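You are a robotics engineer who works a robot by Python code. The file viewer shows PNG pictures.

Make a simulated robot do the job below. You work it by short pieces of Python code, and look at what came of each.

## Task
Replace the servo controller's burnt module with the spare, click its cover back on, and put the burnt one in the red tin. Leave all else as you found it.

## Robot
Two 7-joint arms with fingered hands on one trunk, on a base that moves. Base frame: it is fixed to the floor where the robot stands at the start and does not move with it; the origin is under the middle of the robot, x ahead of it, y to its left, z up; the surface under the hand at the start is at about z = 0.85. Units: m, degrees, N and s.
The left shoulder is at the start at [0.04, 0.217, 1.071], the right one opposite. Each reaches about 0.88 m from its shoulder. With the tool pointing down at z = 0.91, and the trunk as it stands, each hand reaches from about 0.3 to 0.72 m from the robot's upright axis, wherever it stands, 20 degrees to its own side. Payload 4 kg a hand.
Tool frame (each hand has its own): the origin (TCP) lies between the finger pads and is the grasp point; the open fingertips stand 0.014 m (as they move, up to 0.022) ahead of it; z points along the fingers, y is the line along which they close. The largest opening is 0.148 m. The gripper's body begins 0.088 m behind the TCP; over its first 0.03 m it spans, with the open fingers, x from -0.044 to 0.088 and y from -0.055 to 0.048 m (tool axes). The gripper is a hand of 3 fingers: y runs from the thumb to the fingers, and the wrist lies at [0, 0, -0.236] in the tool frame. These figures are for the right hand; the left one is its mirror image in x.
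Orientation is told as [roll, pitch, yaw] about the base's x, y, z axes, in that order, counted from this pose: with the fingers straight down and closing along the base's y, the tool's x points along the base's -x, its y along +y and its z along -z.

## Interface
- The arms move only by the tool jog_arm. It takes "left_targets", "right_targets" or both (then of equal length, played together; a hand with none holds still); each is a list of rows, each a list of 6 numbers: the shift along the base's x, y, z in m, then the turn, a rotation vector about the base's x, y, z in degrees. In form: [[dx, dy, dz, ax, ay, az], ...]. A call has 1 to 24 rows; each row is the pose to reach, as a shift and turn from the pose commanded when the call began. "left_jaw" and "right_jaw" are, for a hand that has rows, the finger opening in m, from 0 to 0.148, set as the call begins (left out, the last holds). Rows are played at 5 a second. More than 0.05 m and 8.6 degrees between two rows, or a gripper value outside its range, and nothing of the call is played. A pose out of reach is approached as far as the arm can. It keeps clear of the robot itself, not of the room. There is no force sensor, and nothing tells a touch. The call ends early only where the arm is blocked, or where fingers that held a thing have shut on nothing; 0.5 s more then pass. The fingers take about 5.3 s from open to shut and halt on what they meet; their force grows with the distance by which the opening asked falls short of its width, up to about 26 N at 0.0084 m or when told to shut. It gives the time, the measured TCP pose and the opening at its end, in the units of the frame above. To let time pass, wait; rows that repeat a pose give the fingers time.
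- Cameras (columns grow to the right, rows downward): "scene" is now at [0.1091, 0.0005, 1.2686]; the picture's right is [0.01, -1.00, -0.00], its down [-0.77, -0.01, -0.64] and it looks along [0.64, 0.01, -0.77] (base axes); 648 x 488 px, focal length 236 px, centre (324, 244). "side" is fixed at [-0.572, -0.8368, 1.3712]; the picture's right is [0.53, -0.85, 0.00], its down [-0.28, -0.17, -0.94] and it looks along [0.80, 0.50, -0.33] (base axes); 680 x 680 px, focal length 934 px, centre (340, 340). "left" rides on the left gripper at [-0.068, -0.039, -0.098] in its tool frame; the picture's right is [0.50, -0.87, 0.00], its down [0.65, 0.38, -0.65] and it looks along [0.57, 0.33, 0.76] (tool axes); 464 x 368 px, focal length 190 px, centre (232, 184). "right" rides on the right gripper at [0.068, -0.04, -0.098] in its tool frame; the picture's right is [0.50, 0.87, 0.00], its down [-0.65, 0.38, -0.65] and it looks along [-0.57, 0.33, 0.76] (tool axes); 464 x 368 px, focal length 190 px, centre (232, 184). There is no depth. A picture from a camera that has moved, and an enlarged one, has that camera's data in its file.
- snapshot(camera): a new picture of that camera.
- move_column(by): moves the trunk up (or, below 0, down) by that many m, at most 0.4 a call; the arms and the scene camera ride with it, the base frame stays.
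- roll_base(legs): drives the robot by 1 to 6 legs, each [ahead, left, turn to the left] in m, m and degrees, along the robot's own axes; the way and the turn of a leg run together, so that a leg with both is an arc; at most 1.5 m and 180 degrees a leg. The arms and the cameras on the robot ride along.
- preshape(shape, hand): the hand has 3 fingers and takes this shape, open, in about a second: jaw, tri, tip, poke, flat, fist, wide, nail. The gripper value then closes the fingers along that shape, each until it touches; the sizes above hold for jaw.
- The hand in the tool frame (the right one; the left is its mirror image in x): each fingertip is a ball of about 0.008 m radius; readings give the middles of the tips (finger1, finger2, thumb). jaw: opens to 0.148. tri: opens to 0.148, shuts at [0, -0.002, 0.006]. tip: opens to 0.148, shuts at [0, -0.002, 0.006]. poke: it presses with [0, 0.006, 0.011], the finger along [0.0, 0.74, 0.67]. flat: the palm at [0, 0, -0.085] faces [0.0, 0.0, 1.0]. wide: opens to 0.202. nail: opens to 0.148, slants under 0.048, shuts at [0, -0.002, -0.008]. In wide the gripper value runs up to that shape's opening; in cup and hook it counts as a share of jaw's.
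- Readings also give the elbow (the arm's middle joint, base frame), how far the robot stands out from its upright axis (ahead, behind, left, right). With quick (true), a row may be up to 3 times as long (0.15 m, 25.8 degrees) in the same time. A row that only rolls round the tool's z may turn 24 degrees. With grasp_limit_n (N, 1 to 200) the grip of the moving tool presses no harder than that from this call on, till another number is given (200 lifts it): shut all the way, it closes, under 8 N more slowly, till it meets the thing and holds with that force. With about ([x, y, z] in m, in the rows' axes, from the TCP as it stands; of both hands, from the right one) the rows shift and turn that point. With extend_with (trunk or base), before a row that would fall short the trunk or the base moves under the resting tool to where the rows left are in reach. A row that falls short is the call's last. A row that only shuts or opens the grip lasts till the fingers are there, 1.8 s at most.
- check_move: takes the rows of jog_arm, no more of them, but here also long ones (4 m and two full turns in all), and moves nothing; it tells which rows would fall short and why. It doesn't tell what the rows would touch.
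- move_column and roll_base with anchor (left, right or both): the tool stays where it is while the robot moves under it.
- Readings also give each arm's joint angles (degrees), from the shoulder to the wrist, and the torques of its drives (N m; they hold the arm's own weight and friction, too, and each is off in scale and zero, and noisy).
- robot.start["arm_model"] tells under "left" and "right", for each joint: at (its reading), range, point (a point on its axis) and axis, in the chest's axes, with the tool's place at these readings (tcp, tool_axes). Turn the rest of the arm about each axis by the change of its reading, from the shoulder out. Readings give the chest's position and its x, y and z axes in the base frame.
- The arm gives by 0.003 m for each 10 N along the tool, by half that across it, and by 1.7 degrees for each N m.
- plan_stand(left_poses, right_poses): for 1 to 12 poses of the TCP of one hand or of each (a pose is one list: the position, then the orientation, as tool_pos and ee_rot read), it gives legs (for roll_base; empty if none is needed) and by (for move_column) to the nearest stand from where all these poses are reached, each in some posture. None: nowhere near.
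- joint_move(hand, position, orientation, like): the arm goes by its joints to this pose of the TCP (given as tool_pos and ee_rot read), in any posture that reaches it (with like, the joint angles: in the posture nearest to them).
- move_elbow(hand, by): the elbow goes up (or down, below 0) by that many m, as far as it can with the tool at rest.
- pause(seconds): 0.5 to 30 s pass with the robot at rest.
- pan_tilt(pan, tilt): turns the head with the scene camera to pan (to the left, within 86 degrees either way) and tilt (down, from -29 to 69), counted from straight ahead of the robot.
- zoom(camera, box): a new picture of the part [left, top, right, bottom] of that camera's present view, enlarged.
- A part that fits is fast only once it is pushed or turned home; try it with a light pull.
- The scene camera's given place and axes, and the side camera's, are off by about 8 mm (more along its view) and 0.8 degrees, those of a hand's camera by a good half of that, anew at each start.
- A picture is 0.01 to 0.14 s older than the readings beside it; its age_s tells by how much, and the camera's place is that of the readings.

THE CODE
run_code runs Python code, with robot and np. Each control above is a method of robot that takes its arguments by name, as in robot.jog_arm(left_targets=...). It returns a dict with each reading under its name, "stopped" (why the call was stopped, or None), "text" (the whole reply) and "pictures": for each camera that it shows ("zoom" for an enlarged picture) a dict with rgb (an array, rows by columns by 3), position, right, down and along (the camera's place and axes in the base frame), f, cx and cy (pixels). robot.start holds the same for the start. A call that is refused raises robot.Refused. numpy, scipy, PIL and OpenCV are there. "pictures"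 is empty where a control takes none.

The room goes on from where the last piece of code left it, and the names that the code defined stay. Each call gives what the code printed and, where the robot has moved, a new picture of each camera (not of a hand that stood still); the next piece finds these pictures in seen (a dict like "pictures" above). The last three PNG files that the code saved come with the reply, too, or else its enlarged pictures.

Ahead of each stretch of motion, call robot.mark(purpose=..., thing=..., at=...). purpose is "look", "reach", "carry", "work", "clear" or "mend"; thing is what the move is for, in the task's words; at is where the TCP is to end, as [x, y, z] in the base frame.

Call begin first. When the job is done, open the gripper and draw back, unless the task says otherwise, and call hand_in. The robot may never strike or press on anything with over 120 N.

Request:
begin()

```text
The code runs in /workdir/runs/start0.
t: 0.0
left_tool_pos: [0.4326, 0.1305, 1.0846]
left_ee_rot: [0.0, 0.0, 0.2]
left_finger_gap: 0.1479
left_shape: jaw
left_fingertips: [[-0.0708, 0.0418, 0.0061], [0.0714, 0.0406, 0.0061], [-0.0001, -0.0821, 0.0061]]
left_joint angles: [123.8, 30.5, -91.2, 98.3, -103.3, 126.2, -63.9]
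left_joint torques: [13.51, -0.42, 4.56, -3.73, 0.1, 0.03, -0.12]
left_elbow: [0.3175, 0.3749, 1.2524]
right_tool_pos: [0.4217, -0.1646, 1.0941]
right_ee_rot: [0.1, 0.2, 0.0]
right_finger_gap: 0.1478
right_shape: jaw
right_fingertips: [[0.0712, 0.0413, 0.0065], [-0.0707, 0.0414, 0.0056], [0.0006, -0.0816, 0.0062]]
right_joint angles: [119.2, 35.2, -81.6, 100.9, -114.3, 139.7, 108.8]
right_joint torques: [16.06, -3.74, 6.7, -2.51, 0.0, 0.14, 0.14]
right_elbow: [0.3106, -0.4042, 1.2314]
trunk travel left (down, up): [-0.241, 0.265]
robot x, y, heading: [-0.0013, -0.0018, -0.3]
stands out: [0.528, 0.276, 0.44, 0.472]
chest position: [0.0054, -0.0007, 1.0707]
chest axes: [[1.0, 0.0, -0.0044], [0.0, 1.0, 0.0002], [0.0044, -0.0002, 1.0]]
head pan, tilt: [0.5, 50.2]
at 0 s; pictures: scene, right, left, side
```

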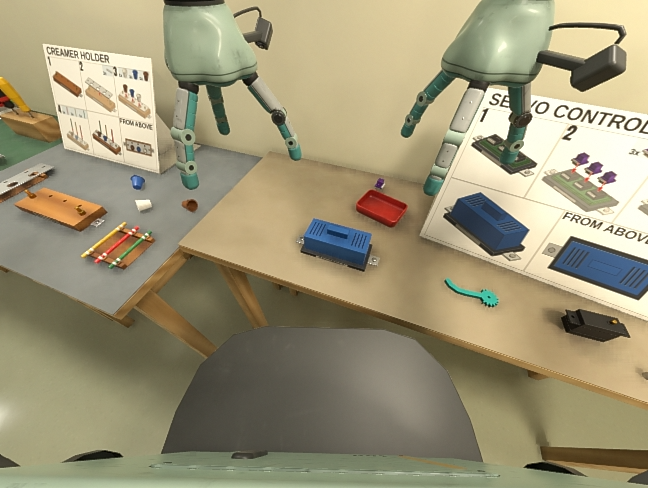

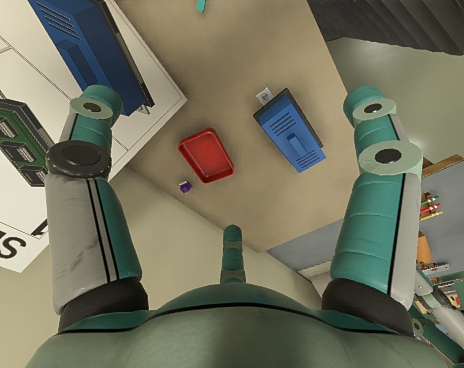

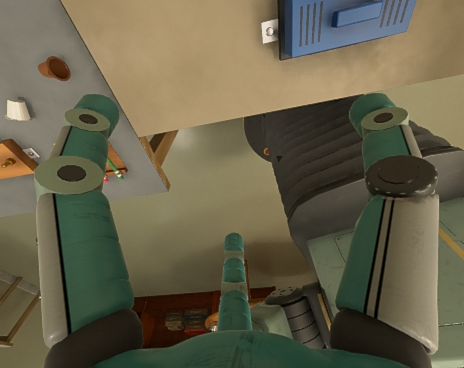

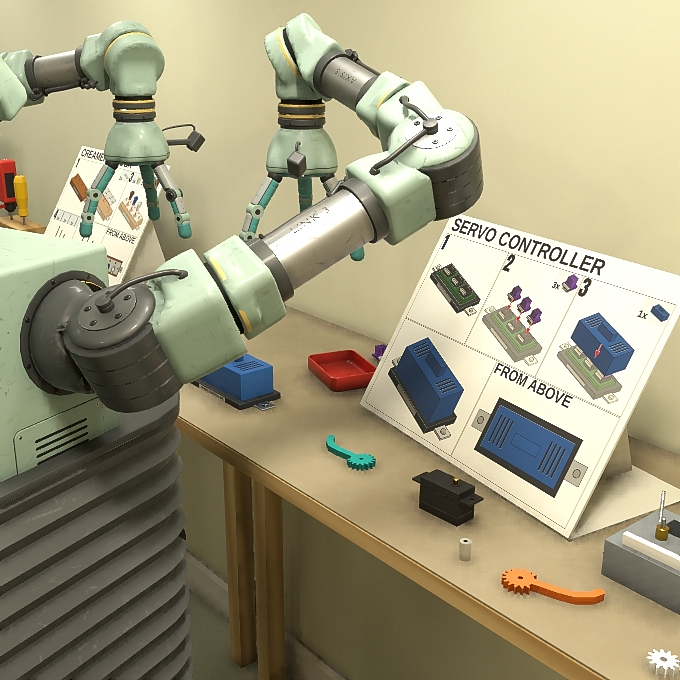

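```python
from PIL import Image
import pickle
print(robot.start.keys())
print(robot.start['arm_model'])
for k,p in robot.start['pictures'].items():
    print(k,{a:b for a,b in p.items() if a!='rgb'})
def Z(cam,box,name=None):
    r=robot.zoom(camera=cam,box=box); p=r['pictures']['zoom']
    if name: Image.fromarray(p['rgb']).save(name)
    return p
z1=Z('side',[400,200,680,480],'a.png')
z2=Z('scene',[285,195,395,285],'b.png')
z3=Z('scene',[345,165,425,235],'c.png')
print(z2['rgb'].shape,{a:b for a,b in z2.items() if a!='rgb'})
```

```text
dict_keys(['stopped', 'text', 't', 'left_tool_pos', 'left_ee_rot', 'left_finger_gap', 'left_shape', 'left_fingertips', 'left_joint angles', 'left_joint torques', 'left_elbow', 'right_tool_pos', 'right_ee_rot', 'right_finger_gap', 'right_shape', 'right_fingertips', 'right_joint angles', 'right_joint torques', 'right_elbow', 'trunk travel left (down, up)', 'robot x, y, heading', 'stands out', 'chest position', 'chest axes', 'head pan, tilt', 'pictures', 'arm_model'])
{'left': {'at': [123.83, 30.53, -91.18, 98.32, -103.28, 126.19, -63.94], 'range': [[-66.0, 170.0], [-23.0, 147.0], [-147.0, 147.0], [2.0, 144.0], [-164.0, 164.0], [-164.0, 164.0], [-172.0, 172.0]], 'point': [[0.0353, 0.1466, 0.001], [0.0353, 0.2167, 0.0009], [0.1135, 0.2724, 0.0538], [0.3089, 0.3764, 0.1852], [0.3609, 0.3055, 0.2181], [0.4222, 0.1307, 0.2549], [0.4226, 0.1307, 0.1999]], 'axis': [[0.0, -1.0, 0.0002], [-0.5603, 0.0001, 0.8283], [-0.7134, -0.5081, -0.4825], [0.5515, 0.0177, -0.834], [-0.3246, 0.9255, -0.195], [0.3756, 0.7782, 0.5034], [-0.008, -0.0002, 1.0]], 'slides': [False, False, False, False, False, False, False], 'tcp': [0.424, 0.1308, 0.0192], 'tool_axes': [[-1.0, -0.001, -0.008], [-0.001, 1.0, 0.0002], [0.008, 0.0002, -1.0]]}, 'right': {'at': [119.16, 35.23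, -81.6, 100.94, -114.26, 139.67, 108.76], 'range': [[-66.0, 170.0], [-23.0, 147.0], [-147.0, 147.0], [2.0, 144.0], [-164.0, 164.0], [-164.0, 164.0], [-172.0, 172.0]], 'point': [[0.0353, -0.1462, 0.001], [0.0353, -0.2164, 0.001], [0.1133, -0.2796, 0.045], [0.308, -0.4027, 0.1598], [0.3566, -0.3349, 0.2027], [0.4099, -0.1643, 0.2639], [0.4104, -0.1643, 0.2089]], 'axis': [[0.0, -1.0, 0.0002], [0.4911, -0.0001, -0.8711], [0.7116, -0.5768, 0.4012], [-0.5592, -0.1191, 0.8204], [0.2826, 0.903, 0.3237], [-0.275, 0.82, -0.502], [0.0074, 0.0002, -1.0]], 'slides': [False, False, False, False, False, False, False], 'tcp': [0.4117, -0.1643, 0.0282], 'tool_axes': [[-1.0, -0.0003, -0.0074], [-0.0003, 1.0, 0.0002], [0.0074, 0.0002, -1.0]]}}
scene {'position': array([1.0910e-01, 5.0000e-04, 1.2686e+00]), 'right': array([ 8.6e-03, -1.0e+00, -2.0e-04]), 'down': array([-0.7709, -0.0065, -0.6369]), 'along': array([ 0.6369,  0.0056, -0.771 ]), 'f': 235.7, 'cx': 324.0, 'cy': 244.0, 'age_s': 0.032}
right {'position': array([ 0.3538, -0.2049,  1.1924]), 'right': array([-0.4997,  0.8662, -0.    ]), 'down': array([0.6562, 0.3786, 0.6527]), 'along': array([ 0.5655,  0.3261, -0.7576]), 'f': 189.8, 'cx': 232.0, 'cy': 184.0, 'age_s': 0.055}
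left {'position': array([0.5012, 0.0913, 1.1833]), 'right': array([-4.979e-01, -8.672e-01,  1.000e-04]), 'down': array([-0.6565,  0.377 ,  0.6534]), 'along': array([-0.5667,  0.3253, -0.757 ]), 'f': 189.8, 'cx': 232.0, 'cy': 184.0, 'age_s': 0.032}
side {'position': array([-0.572 , -0.8368,  1.3712]), 'right': array([ 0.5263, -0.8503,  0.    ]), 'down': array([-0.2784, -0.1723, -0.9449]), 'along': array([ 0.8034,  0.4973, -0.3274]), 'f': 934.1, 'cx': 340.0, 'cy': 340.0, 'age_s': 0.031}
(488, 648, 3) {'position': array([1.0910e-01, 5.0000e-04, 1.2686e+00]), 'right': array([ 8.6e-03, -1.0e+00, -2.0e-04]), 'down': array([-0.7709, -0.0065, -0.6369]), 'along': array([ 0.6369,  0.0056, -0.771 ]), 'f': 1278.0, 'cx': 237.2, 'cy': 265.7, 'age_s': 0.032}
at 0 s; pictures: a.png, b.png, c.png
```

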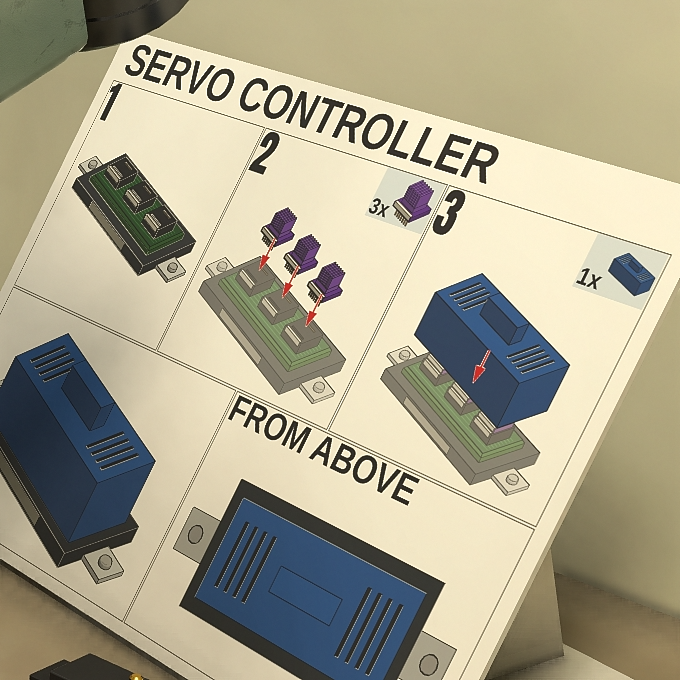

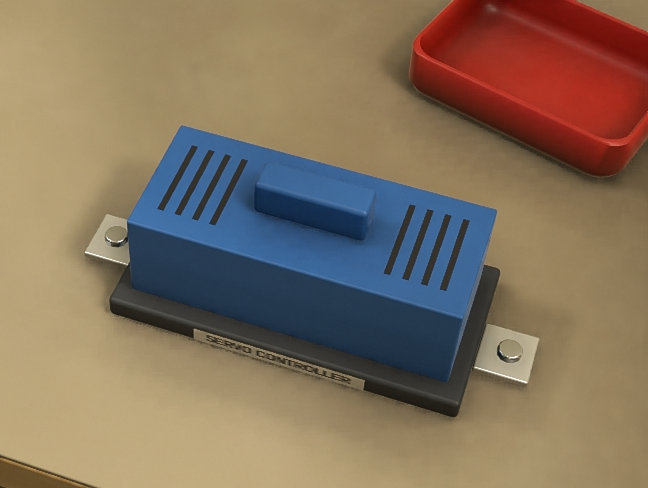

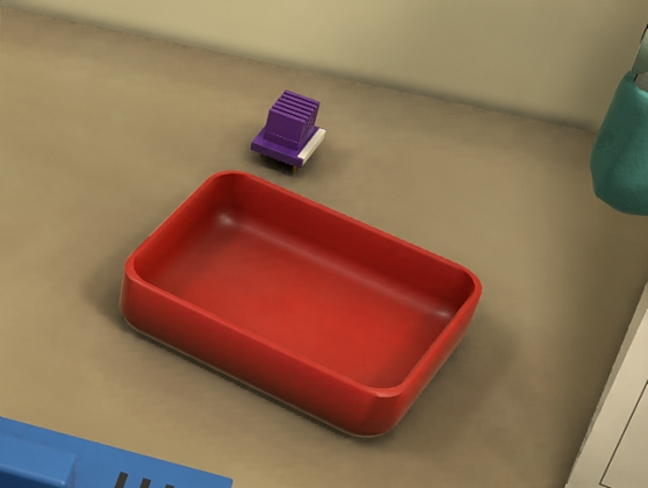

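```python
z4=Z('side',[478,275,558,375],'a.png')
z5=Z('side',[420,255,490,325],'b.png')
z6=Z('right',[165,167,205,207],'c.png')
```

```text
at 0 s; pictures: a.png, b.png, c.png
```

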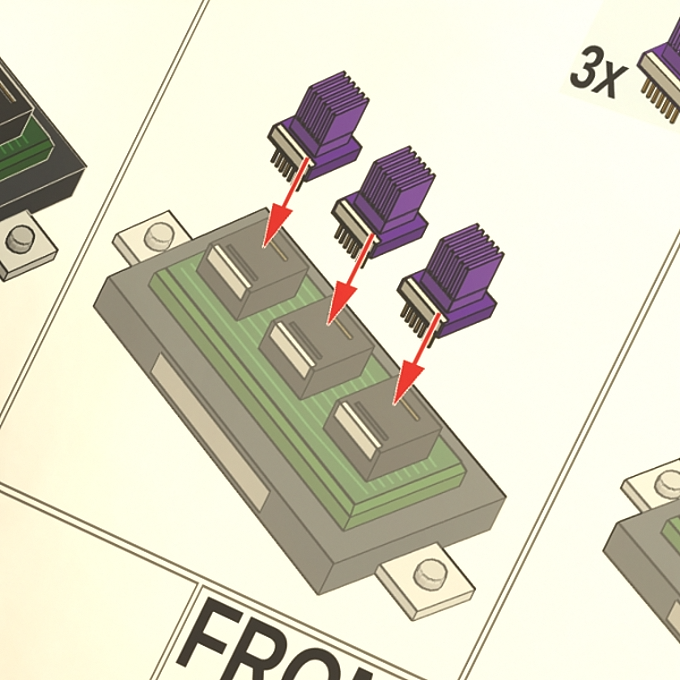

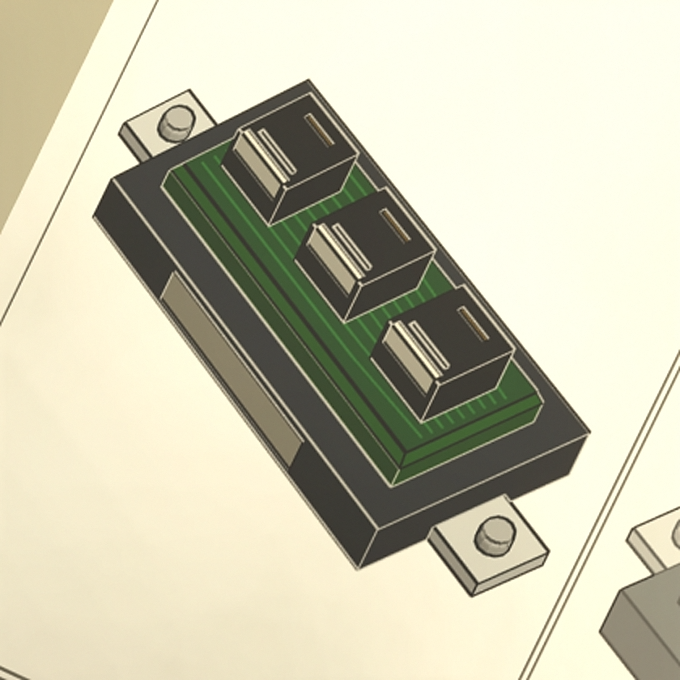

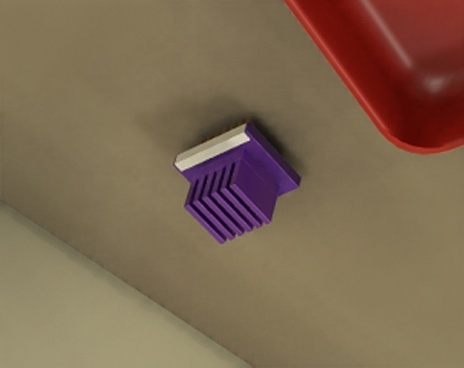

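```python
z7=Z('right',[235,80,345,180],'a.png')
z8=Z('left',[250,0,430,100],'b.png')
z9=Z('side',[185,335,295,425],'c.png')
```

```text
at 0 s; pictures: a.png, b.png, c.png
```

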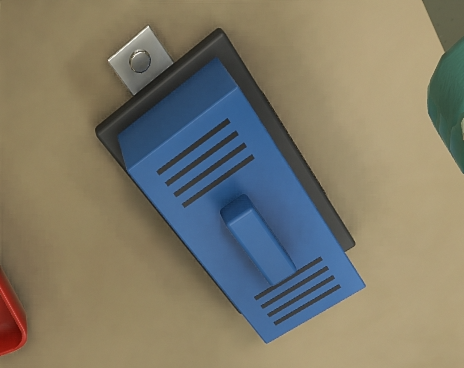

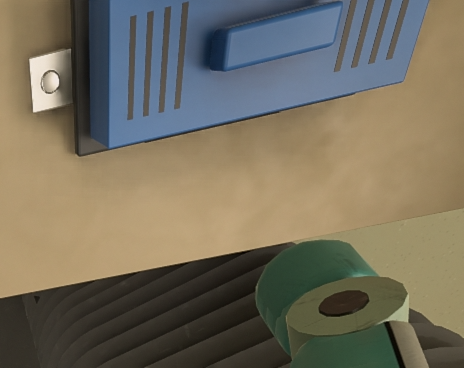

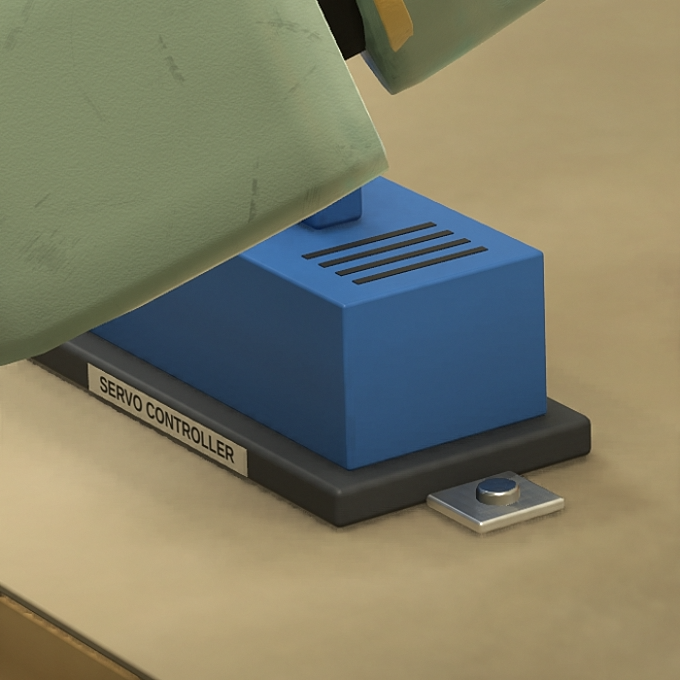

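```python
np.set_printoptions(precision=4,suppress=True)
def ray(p,u,v):
    d=np.array(p['along'])+np.array(p['right'])*(u-p['cx'])/p['f']+np.array(p['down'])*(v-p['cy'])/p['f']
    return np.array(p['position']),d/np.linalg.norm(d)
def tri(*obs):
    A=np.zeros((3,3));b=np.zeros(3);rs=[]
    for p,u,v in obs:
        o,d=ray(p,u,v);M=np.eye(3)-np.outer(d,d);A+=M;b+=M@o;rs.append((o,M))
    x=np.linalg.solve(A,b)
    return x,[round(float(np.linalg.norm(M@(x-o)))*1000,1) for o,M in rs]
def onz(p,u,v,z):
    o,d=ray(p,u,v);return o+d*(z-o[2])/d[2]
def proj(p,X):
    d=np.array(X)-p['position'];z=d@p['along']
    return np.array([p['cx']+p['f']*(d@p['right'])/z,p['cy']+p['f']*(d@p['down'])/z]).T
print('BL',tri((z2,181,126),(z7,266,343)))
print('BR',tri((z2,497,209),(z7,127,172),(z9,543,252)))
print('FR',tri((z2,461,317),(z7,238,87),(z9,344,306),(z8,405,81)))
print('FL',tri((z2,128,222),(z7,366,286),(z8,110,148)))
print('screwR',tri((z2,510,348),(z7,139,62),(z9,497,486)))
print('screwL',tri((z2,115,234),(z8,52,82)))
print('tab corner FR',tri((z2,528,382),(z7,148,26),(z9,479,523)))
print('tab corner BR',tri((z2,539,338),(z7,108,60),(z9,565,499)))
print('base FR top',tri((z2,458,405),(z7,219,29),(z9,338,492)))
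print('spare top',tri((z3,295,105),(z6,228,213)))
za=Z('side',[355,330,405,380],'a.png')
zb=Z('scene',[365,172,395,196],'b.png')
zc=Z('scene',[160,120,500,360],'c.png')
```

```text
BL (array([0.487 , 0.0254, 0.897 ]), [3.1, 3.1])
BR (array([ 0.4427, -0.0974,  0.8989]), [1.0, 1.0, 1.6])
FR (array([ 0.3906, -0.0795,  0.8989]), [1.3, 1.1, 1.5, 1.6])
FL (array([0.4334, 0.043 , 0.8985]), [3.3, 2.9, 0.9])
screwR (array([ 0.4104, -0.1064,  0.853 ]), [0.4, 1.8, 1.6])
screwL (array([0.4653, 0.0542, 0.8586]), [1.4, 1.4])
tab corner FR (array([ 0.3961, -0.1117,  0.8503]), [0.1, 1.5, 1.6])
tab corner BR (array([ 0.4175, -0.1194,  0.8502]), [0.2, 0.9, 0.8])
base FR top (array([ 0.3812, -0.0833,  0.8559]), [1.4, 3.0, 2.0])
spare top (array([ 0.6586, -0.1521,  0.8791]), [1.7, 1.7])
at 0 s; pictures: a.png, b.png, c.png
```

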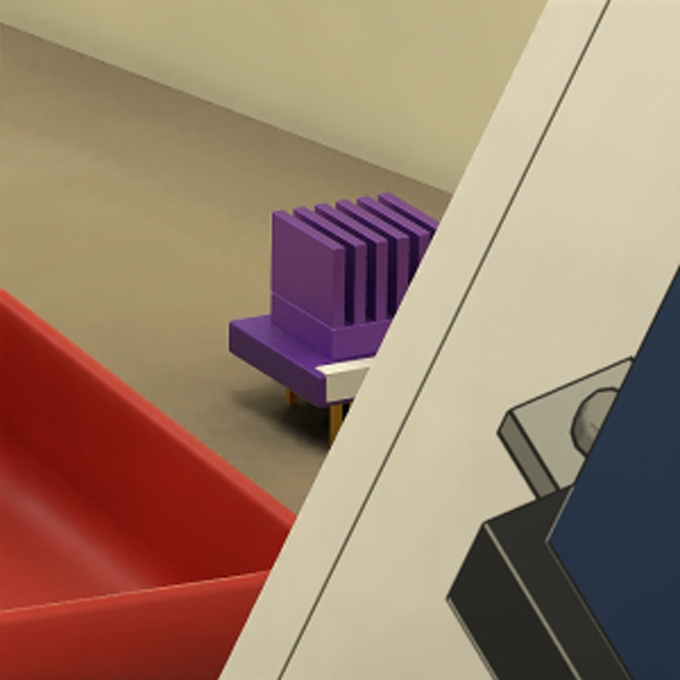

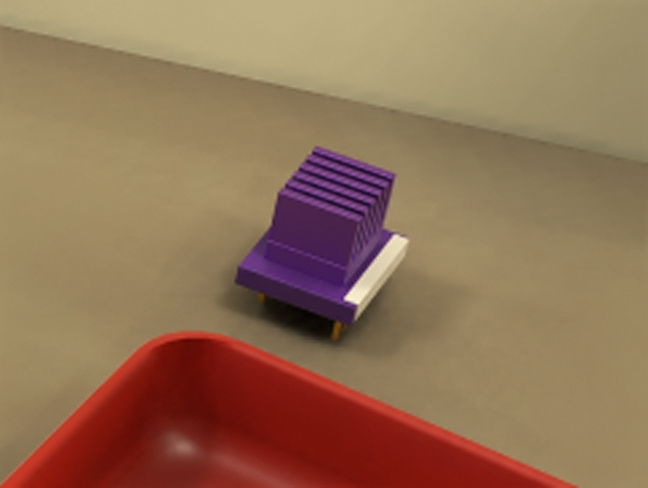

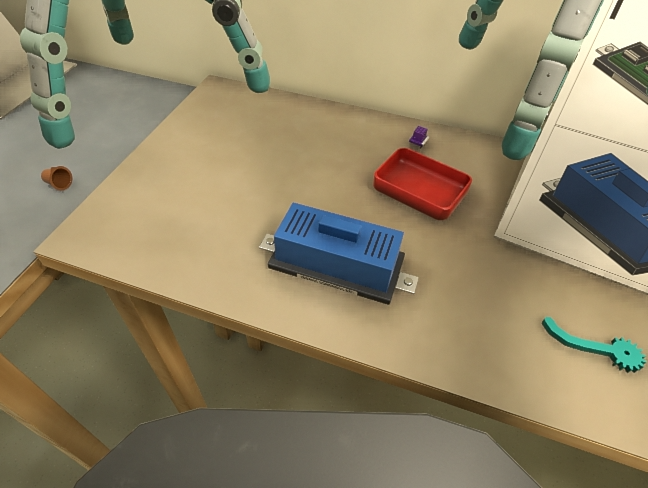

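```python
zt=0.848
print('back edge',onz(z3,0,8,zt),onz(z3,590,128,zt),onz(zc,209,76,zt))
print('front edge',onz(zc,35,252,zt),onz(zc,648,437,zt))
print('poster BL',onz(zc,496,236,zt), tri((zc,496,236),(robot.start['pictures']['side'],360,404)))
S=robot.start['pictures']
print('poster TL',tri((S['scene'],489,88),(S['side'],450,214),(S['right'],20,272)))
print('tin rim',[onz(z3,u,v,0.868) for u,v in [(228,165),(487,280),(392,405),(120,272)]])
# spare corners
print('hs front-left',tri((zb,279,192),(za,273,212),(z6,270,222)))
print('hs front-right',tri((zb,358,220),(za,334,251),(z6,236,183)))
print('hs back-left',tri((zb,317,147),(za,387,193),(z6,221,244)))
print('hs back-right',tri((zb,395,175),(z6,185,206)))
for nm,p,pts in [('scene',zb,[(279,192),(358,220),(395,175),(317,147)]),('right',z6,[(270,222),(236,183),(185,206),(221,244)])]:
    P=np.array([onz(p,u,v,0.877) for u,v in pts]);print(nm,P,[np.linalg.norm(P[i]-P[i-1]) for i in range(4)],[np.degrees(np.arctan2(*(P[i]-P[i-1])[[1,0]])) for i in range(4)])
zd=Z('scene',[318,215,358,245],'a.png')
ze=Z('side',[60,90,220,250],'b.png')
zf=Z('scene',[140,0,340,200],'c.png')
```

```text
back edge [ 0.7783 -0.0399  0.848 ] [ 0.6901 -0.2859  0.848 ] [0.8635 0.1929 0.848 ]
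front edge [0.4531 0.3405 0.848 ] [ 0.2414 -0.302   0.848 ]
poster BL [ 0.4838 -0.2255  0.848 ] (array([ 0.4768, -0.2213,  0.8549]), [0.7, 0.7])
poster TL (array([ 0.6008, -0.29  ,  1.1149]), [5.9, 3.4, 4.6])
tin rim [array([ 0.6373, -0.1241,  0.868 ]), array([ 0.5703, -0.2108,  0.868 ]), array([ 0.5059, -0.1643,  0.868 ]), array([ 0.5736, -0.0768,  0.868 ])]
hs front-left (array([ 0.66  , -0.1417,  0.8741]), [2.9, 2.3, 0.7])
hs front-right (array([ 0.6522, -0.1541,  0.8739]), [3.0, 2.3, 0.8])
hs back-left (array([ 0.6729, -0.1499,  0.8743]), [3.0, 2.5, 0.6])
hs back-right (array([ 0.6612, -0.1622,  0.879 ]), [1.3, 1.3])
scene [[ 0.6609 -0.142   0.877 ]
 [ 0.653  -0.1544  0.877 ]
 [ 0.666  -0.1628  0.877 ]
 [ 0.6742 -0.1504  0.877 ]] [np.float64(0.01567547356104747), np.float64(0.014773011874763552), np.float64(0.015457186050867627), np.float64(0.014816058849811967)] [np.float64(147.44667752017494), np.float64(-122.36002084323299), np.float64(-32.70964633194871), np.float64(56.79503219049943)]
right [[ 0.6563 -0.1427  0.877 ]
 [ 0.6483 -0.1546  0.877 ]
 [ 0.6616 -0.1627  0.877 ]
 [ 0.6694 -0.1505  0.877 ]] [np.float64(0.015273149472404334), np.float64(0.014324921552698862), np.float64(0.015603475016502518), np.float64(0.014449754337205425)] [np.float64(149.30430791898667), np.float64(-123.84191351624692), np.float64(-31.206881679449456), np.float64(57.49386853275377)]
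at 0 s; pictures: a.png, b.png, c.png
```

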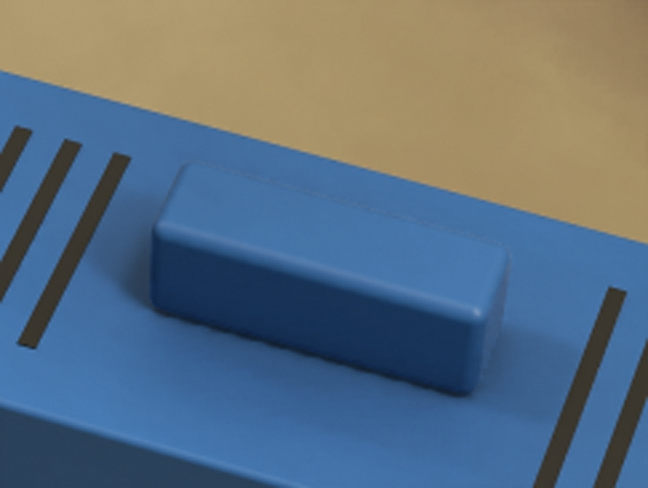

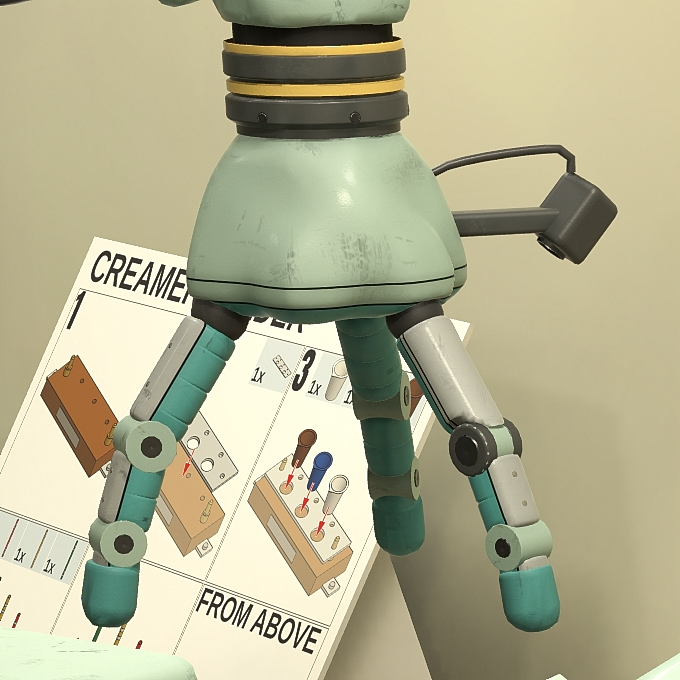

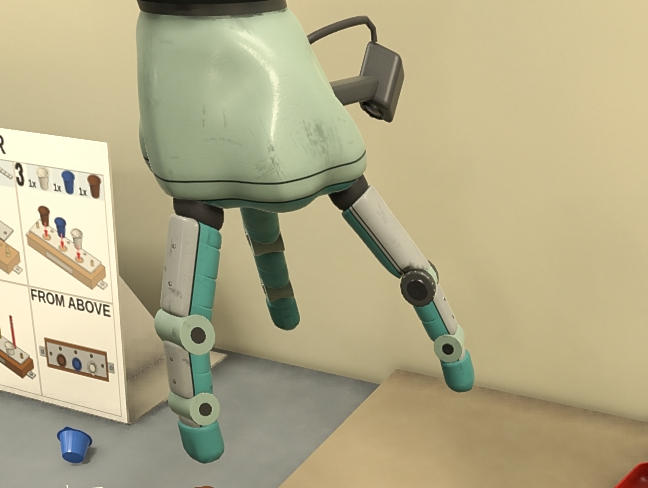

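```python
print('handle top FR',tri((zd,479,313),(z7,247,203),(z8,334,44)))
print('handle top FL',tri((zd,155,228),(z7,296,272),(z8,224,70)))
print('handle top BL',tri((zd,187,161),(z7,274,287),(z8,229,29)))
print('handle top BR',tri((zd,510,245),(z7,222,220),(z8,342,3)))
for z in (0.898,):
  for nm,p,pts in [('scene',z2,[(128,222),(461,317),(497,209),(181,126)]),('right',z7,[(366,286),(238,87),(127,172),(266,343)])]:
    P=np.array([onz(p,u,v,z) for u,v in pts]);print(nm,P.mean(0),[round(np.linalg.norm(P[i]-P[i-1]),4) for i in range(4)],[round(np.degrees(np.arctan2(*(P[i]-P[i-1])[[1,0]])),1) for i in range(4)])
print('handle foot',onz(zd,152,310,0.898),onz(zd,472,396,0.898))
for z in (0.910,0.912,0.914): print(z,onz(zd,154,226,z),onz(zd,481,313,z),onz(zd,511,244,z))
zg=Z('side',[170,480,370,680],'a.png')
zh=Z('scene',[400,60,648,300],'b.png')
zi=Z('right',[80,150,340,340],'c.png')
```

```text
handle top FR (array([ 0.4257, -0.0469,  0.9128]), [3.4, 3.1, 0.9])
handle top FL (array([ 0.4398, -0.0052,  0.9141]), [2.3, 2.1, 0.6])
handle top BL (array([ 0.4515, -0.0091,  0.9145]), [2.0, 2.0, 0.3])
handle top BR (array([ 0.4376, -0.051 ,  0.9125]), [3.1, 2.9, 0.9])
scene [ 0.4408 -0.0259  0.898 ] [np.float64(0.0563), np.float64(0.1321), np.float64(0.0566), np.float64(0.133)] [np.float64(160.7), np.float64(-110.0), np.float64(-20.2), np.float64(70.1)]
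right [ 0.4376 -0.0292  0.898 ] [np.float64(0.0547), np.float64(0.1268), np.float64(0.0552), np.float64(0.1264)] [np.float64(160.7), np.float64(-109.0), np.float64(-18.9), np.float64(71.2)]
handle foot [ 0.4424 -0.0034  0.898 ] [ 0.4277 -0.0449  0.898 ]
0.91 [ 0.4463 -0.0036  0.91  ] [ 0.4314 -0.0453  0.91  ] [ 0.4435 -0.0499  0.91  ]
0.912 [ 0.4444 -0.0036  0.912 ] [ 0.4296 -0.0451  0.912 ] [ 0.4416 -0.0496  0.912 ]
0.914 [ 0.4425 -0.0035  0.914 ] [ 0.4278 -0.0448  0.914 ] [ 0.4397 -0.0493  0.914 ]
at 0 s; pictures: a.png, b.png, c.png
```

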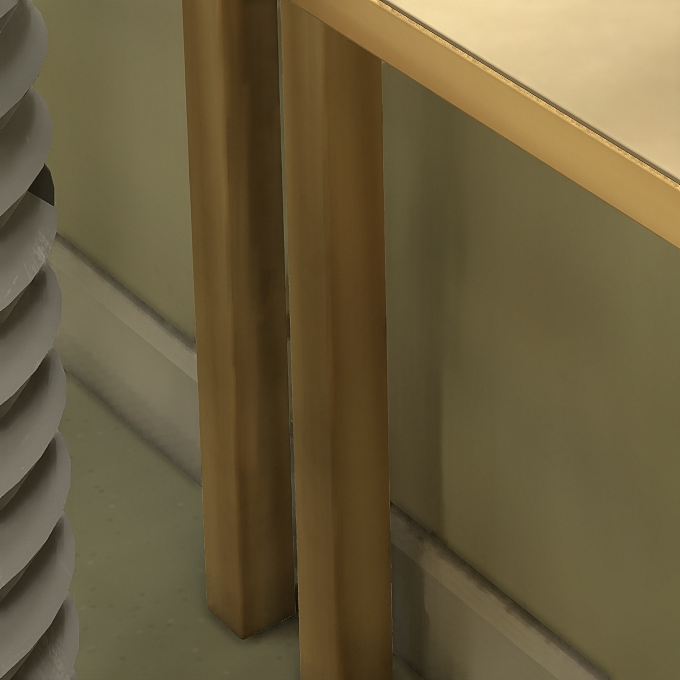

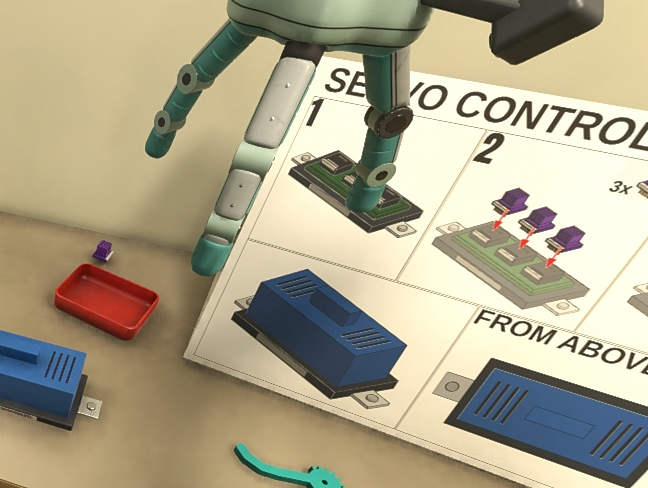

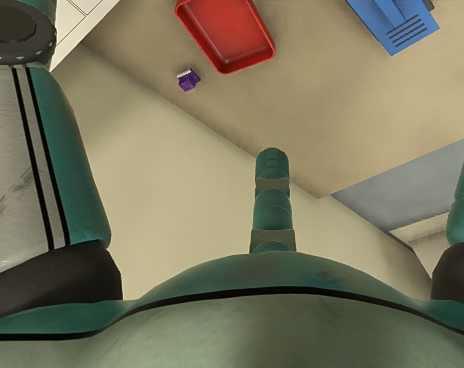

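```python
from scipy.spatial.transform import Rotation as Rot
n=np.array([np.cos(np.radians(-19.4)),np.sin(np.radians(-19.4)),0]); tl=np.array([-n[1],n[0],0])
print('wall foot',[onz(zg,u,v,0)@n for u,v in [(66,372),(200,488),(420,678)]],'table back',np.array([0.7783,-0.0399,0])@n,'spare',np.array([0.66,-0.152,0])@n)
print('poster TL',tri((zh,326,56),(z1,124,36)))
R0=np.diag([-1.,1,-1])
def RR(rot): return Rot.from_euler('xyz',rot,degrees=True).as_matrix()@R0
last=robot.start
cmd={h:[np.array(last[h+'_tool_pos']),RR(last[h+'_ee_rot'])] for h in('left','right')}
def path(h,way,N=None,step=0.035,astep=7.5,smooth=0,ease=True):
    """way: list of (pos, rot or None). Rows through the waypoints, corners rounded."""
    P=[cmd[h][0]];V=[np.zeros(3)]
    for p,r in way:
        P.append(np.array(p,float))
        if r is None: V.append(V[-1])
        else:
            Rm=r if np.shape(r)==(3,3) else RR([0,0,r] if np.isscalar(r) else r)
            V.append(Rot.from_matrix(Rm@cmd[h][1].T).as_rotvec(degrees=True))
    Q=np.hstack([np.array(P)-P[0],np.array(V)])
    for _ in range(smooth):
        Q2=[Q[0]]
        for i in range(1,len(Q)-1): Q2+= [0.75*Q[i]+0.25*Q[i-1],0.75*Q[i]+0.25*Q[i+1]]
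        Q=np.array(Q2+[Q[-1]])
    d=np.diff(Q,axis=0);c=np.maximum(np.linalg.norm(d[:,:3],axis=1)/step,np.linalg.norm(d[:,3:],axis=1)/astep)+1e-9
    s=np.r_[0,np.cumsum(c)]
    if N is None: N=min(24,int(np.ceil(s[-1]))+(1 if ease and s[-1]>2 else 0))
    w=np.ones(N)
    if ease and N>3: w[0]=w[-1]=0.5
    t=np.cumsum(w)/w.sum()*s[-1]
    return np.array([np.interp(t,s,Q[:,k]) for k in range(6)]).T
log=[]
def show(r,h):
    print(h,'t',r['t'],'stop',r['stopped'],'pos',r[h+'_tool_pos'],'rot',r[h+'_ee_rot'],'gap',r[h+'_finger_gap'],'\n  cmd',cmd[h][0],'tips',r[h+'_fingertips'],'\n  q',r[h+'_joint angles'],'tq',r[h+'_joint torques'],'elbow',r[h+'_elbow'])
def jog(left=None,right=None,quiet=False,**kw):
    global last
    if left is not None: kw['left_targets']=np.array(left).tolist()
    if right is not None: kw['right_targets']=np.array(right).tolist()
    r=robot.jog_arm(**kw);last=r;log.append(r)
    for h,rows in(('left',left),('right',right)):
        if rows is not None:
            e=np.array(rows)[-1];cmd[h]=[cmd[h][0]+e[:3],Rot.from_rotvec(e[3:],degrees=True).as_matrix()@cmd[h][1]]
            if not quiet: show(r,h)
    if r['stopped']: print('STOPPED',r['text'])
    return r
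rows=path('left',[([0.4385,-0.0275,0.965],70.7)])
print(len(rows)); print(robot.check_move(left_targets=rows.tolist())['text'])
for yaw in (-19.3,10.7,70.7):
    rr=[path('right',[(p,y)],N=1)[0].tolist() for p,y in [([0.44,-0.03,0.885],yaw),([0.66,-0.152,0.92],yaw+77),([0.66,-0.152,0.872],yaw+77)]]
    print(yaw,robot.check_move(right_targets=rr)['text'])
```

```text
wall foot [np.float64(0.7134990315385857), np.float64(0.7153274872394372), np.float64(0.7181751868913787)] table back 0.7473634238427775 spare 0.6730154462917396
poster TL (array([ 0.5993, -0.294 ,  1.1157]), [4.8, 4.8])
11
every row is in reach
left fingertips at the last pose, as now bent (base frame): [[0.423, 0.053, 0.961], [0.376, -0.081, 0.961], [0.515, -0.055, 0.961]]
-19.3 every row is in reach
right fingertips at the last pose, as now bent (base frame): [[0.586, -0.19, 0.867], [0.662, -0.07, 0.867], [0.728, -0.196, 0.867]]
10.7 every row is in reach
right fingertips at the last pose, as now bent (base frame): [[0.614, -0.221, 0.867], [0.62, -0.079, 0.867], [0.74, -0.155, 0.867]]
70.7 every row is in reach
right fingertips at the last pose, as now bent (base frame): [[0.696, -0.224, 0.867], [0.576, -0.149, 0.867], [0.702, -0.083, 0.867]]
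at 0 s; pictures: scene, side
```

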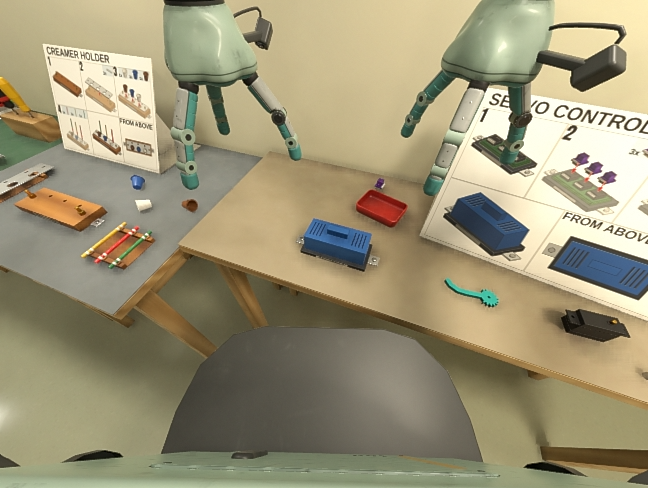

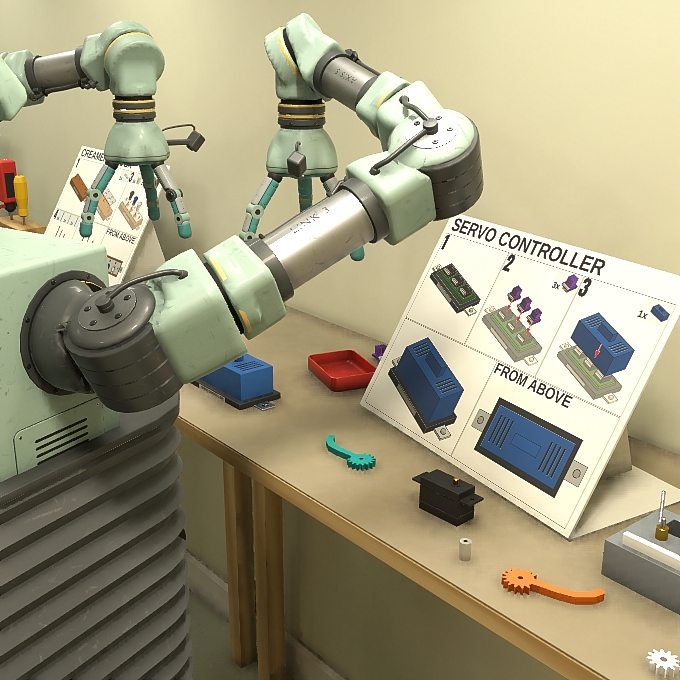

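```python
robot.mark(purpose='reach',thing="servo controller's cover",at=[0.4385,-0.0275,0.914])
r=jog(left=path('left',[([0.4385,-0.0275,0.955],70.7)],N=17),left_jaw=0.045)
L1=Z('left',[110,0,350,190],'a.png'); L1r=r
s1=Z('scene',[285,150,395,285],'b.png')
```

```text
left t 4.2 stop None pos [0.4392, -0.0288, 0.954] rot [0.2, -0.2, 70.6] gap 0.045 
  cmd [ 0.4385 -0.0275  0.955 ] tips [[-0.0258, 0.015, 0.0062], [0.0264, 0.0147, 0.0062], [0.0, -0.03, 0.0057]] 
  q [102.2, 9.1, -83.6, 95.8, -118.0, 119.9, 27.9] tq [15.58, 1.9, 5.67, -1.82, 0.02, 0.18, -0.07] elbow [0.3967, 0.2435, 1.1533]
at 4 s; pictures: scene, left, side, a.png, b.png
```

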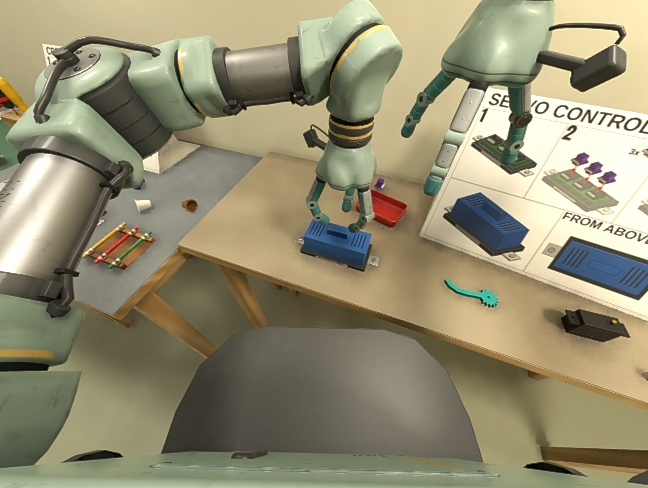

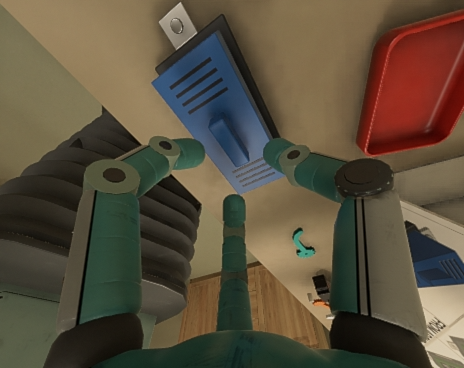

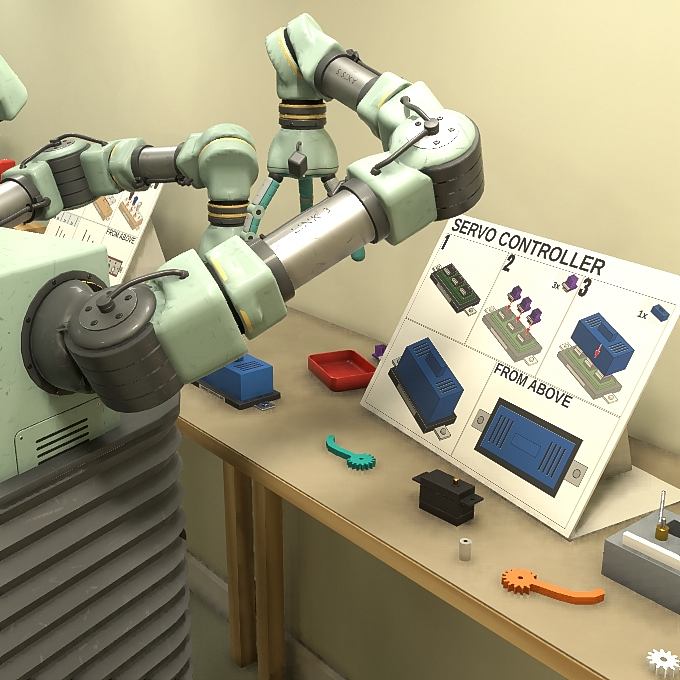

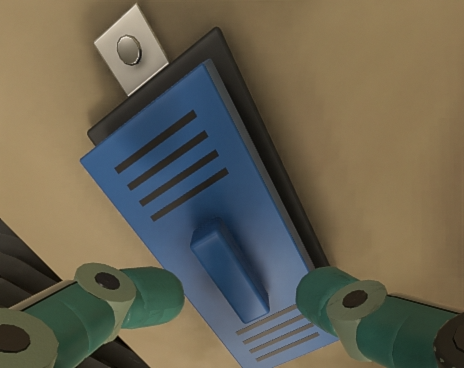

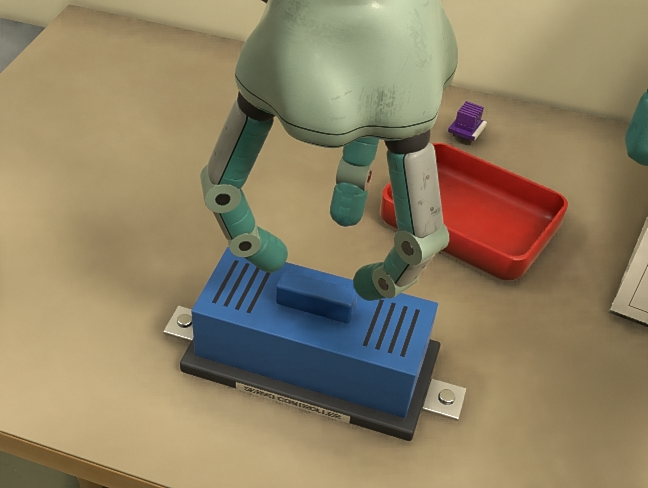

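```python
import cv2
from scipy.optimize import least_squares
def tipsW(r,h):
    R=RR(r[h+'_ee_rot']);return np.array(r[h+'_tool_pos'])+np.array(r[h+'_fingertips'])@R.T
def draw(p,name,pts=(),balls=(),lines=(),sc=2,rad=0.008):
    im=cv2.resize(p['rgb'],None,fx=sc,fy=sc,interpolation=cv2.INTER_CUBIC).copy()
    q=lambda X: tuple(int(round(a)) for a in (proj(p,X)*sc-0.5)*16)
    for X in pts: cv2.circle(im,q(X),40,(255,255,0),1,cv2.LINE_AA,4)
    for X in balls:
        d=X-p['position'];d/=np.linalg.norm(d);a=np.cross(d,[0.3,0.5,0.1]);a/=np.linalg.norm(a);b=np.cross(d,a)
        C=[q(X+rad*(a*np.cos(t)+b*np.sin(t))) for t in np.linspace(0,2*np.pi,40)]
        cv2.polylines(im,[np.array(C,np.int32)],True,(255,255,0),1,cv2.LINE_AA,4)
    for A,B in lines: cv2.line(im,q(A),q(B),(0,255,0),1,cv2.LINE_AA,4)
    Image.fromarray(im).save(name)
L1b=Z('left',[140,90,330,240])
s1b=Z('scene',[300,185,385,250])
draw(L1,'a.png',balls=tipsW(L1r,'left'))
draw(L1b,'b.png',balls=tipsW(L1r,'left'))
draw(s1b,'c.png',balls=tipsW(L1r,'left'))
print(s1b['position'],s1b['along'],L1r['chest position'])
```

```text
[ 0.1095 -0.0004  1.2688] [ 0.6366  0.0062 -0.7711] [0.0058, -0.0003, 1.0713]
at 4 s; pictures: a.png, b.png, c.png
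```

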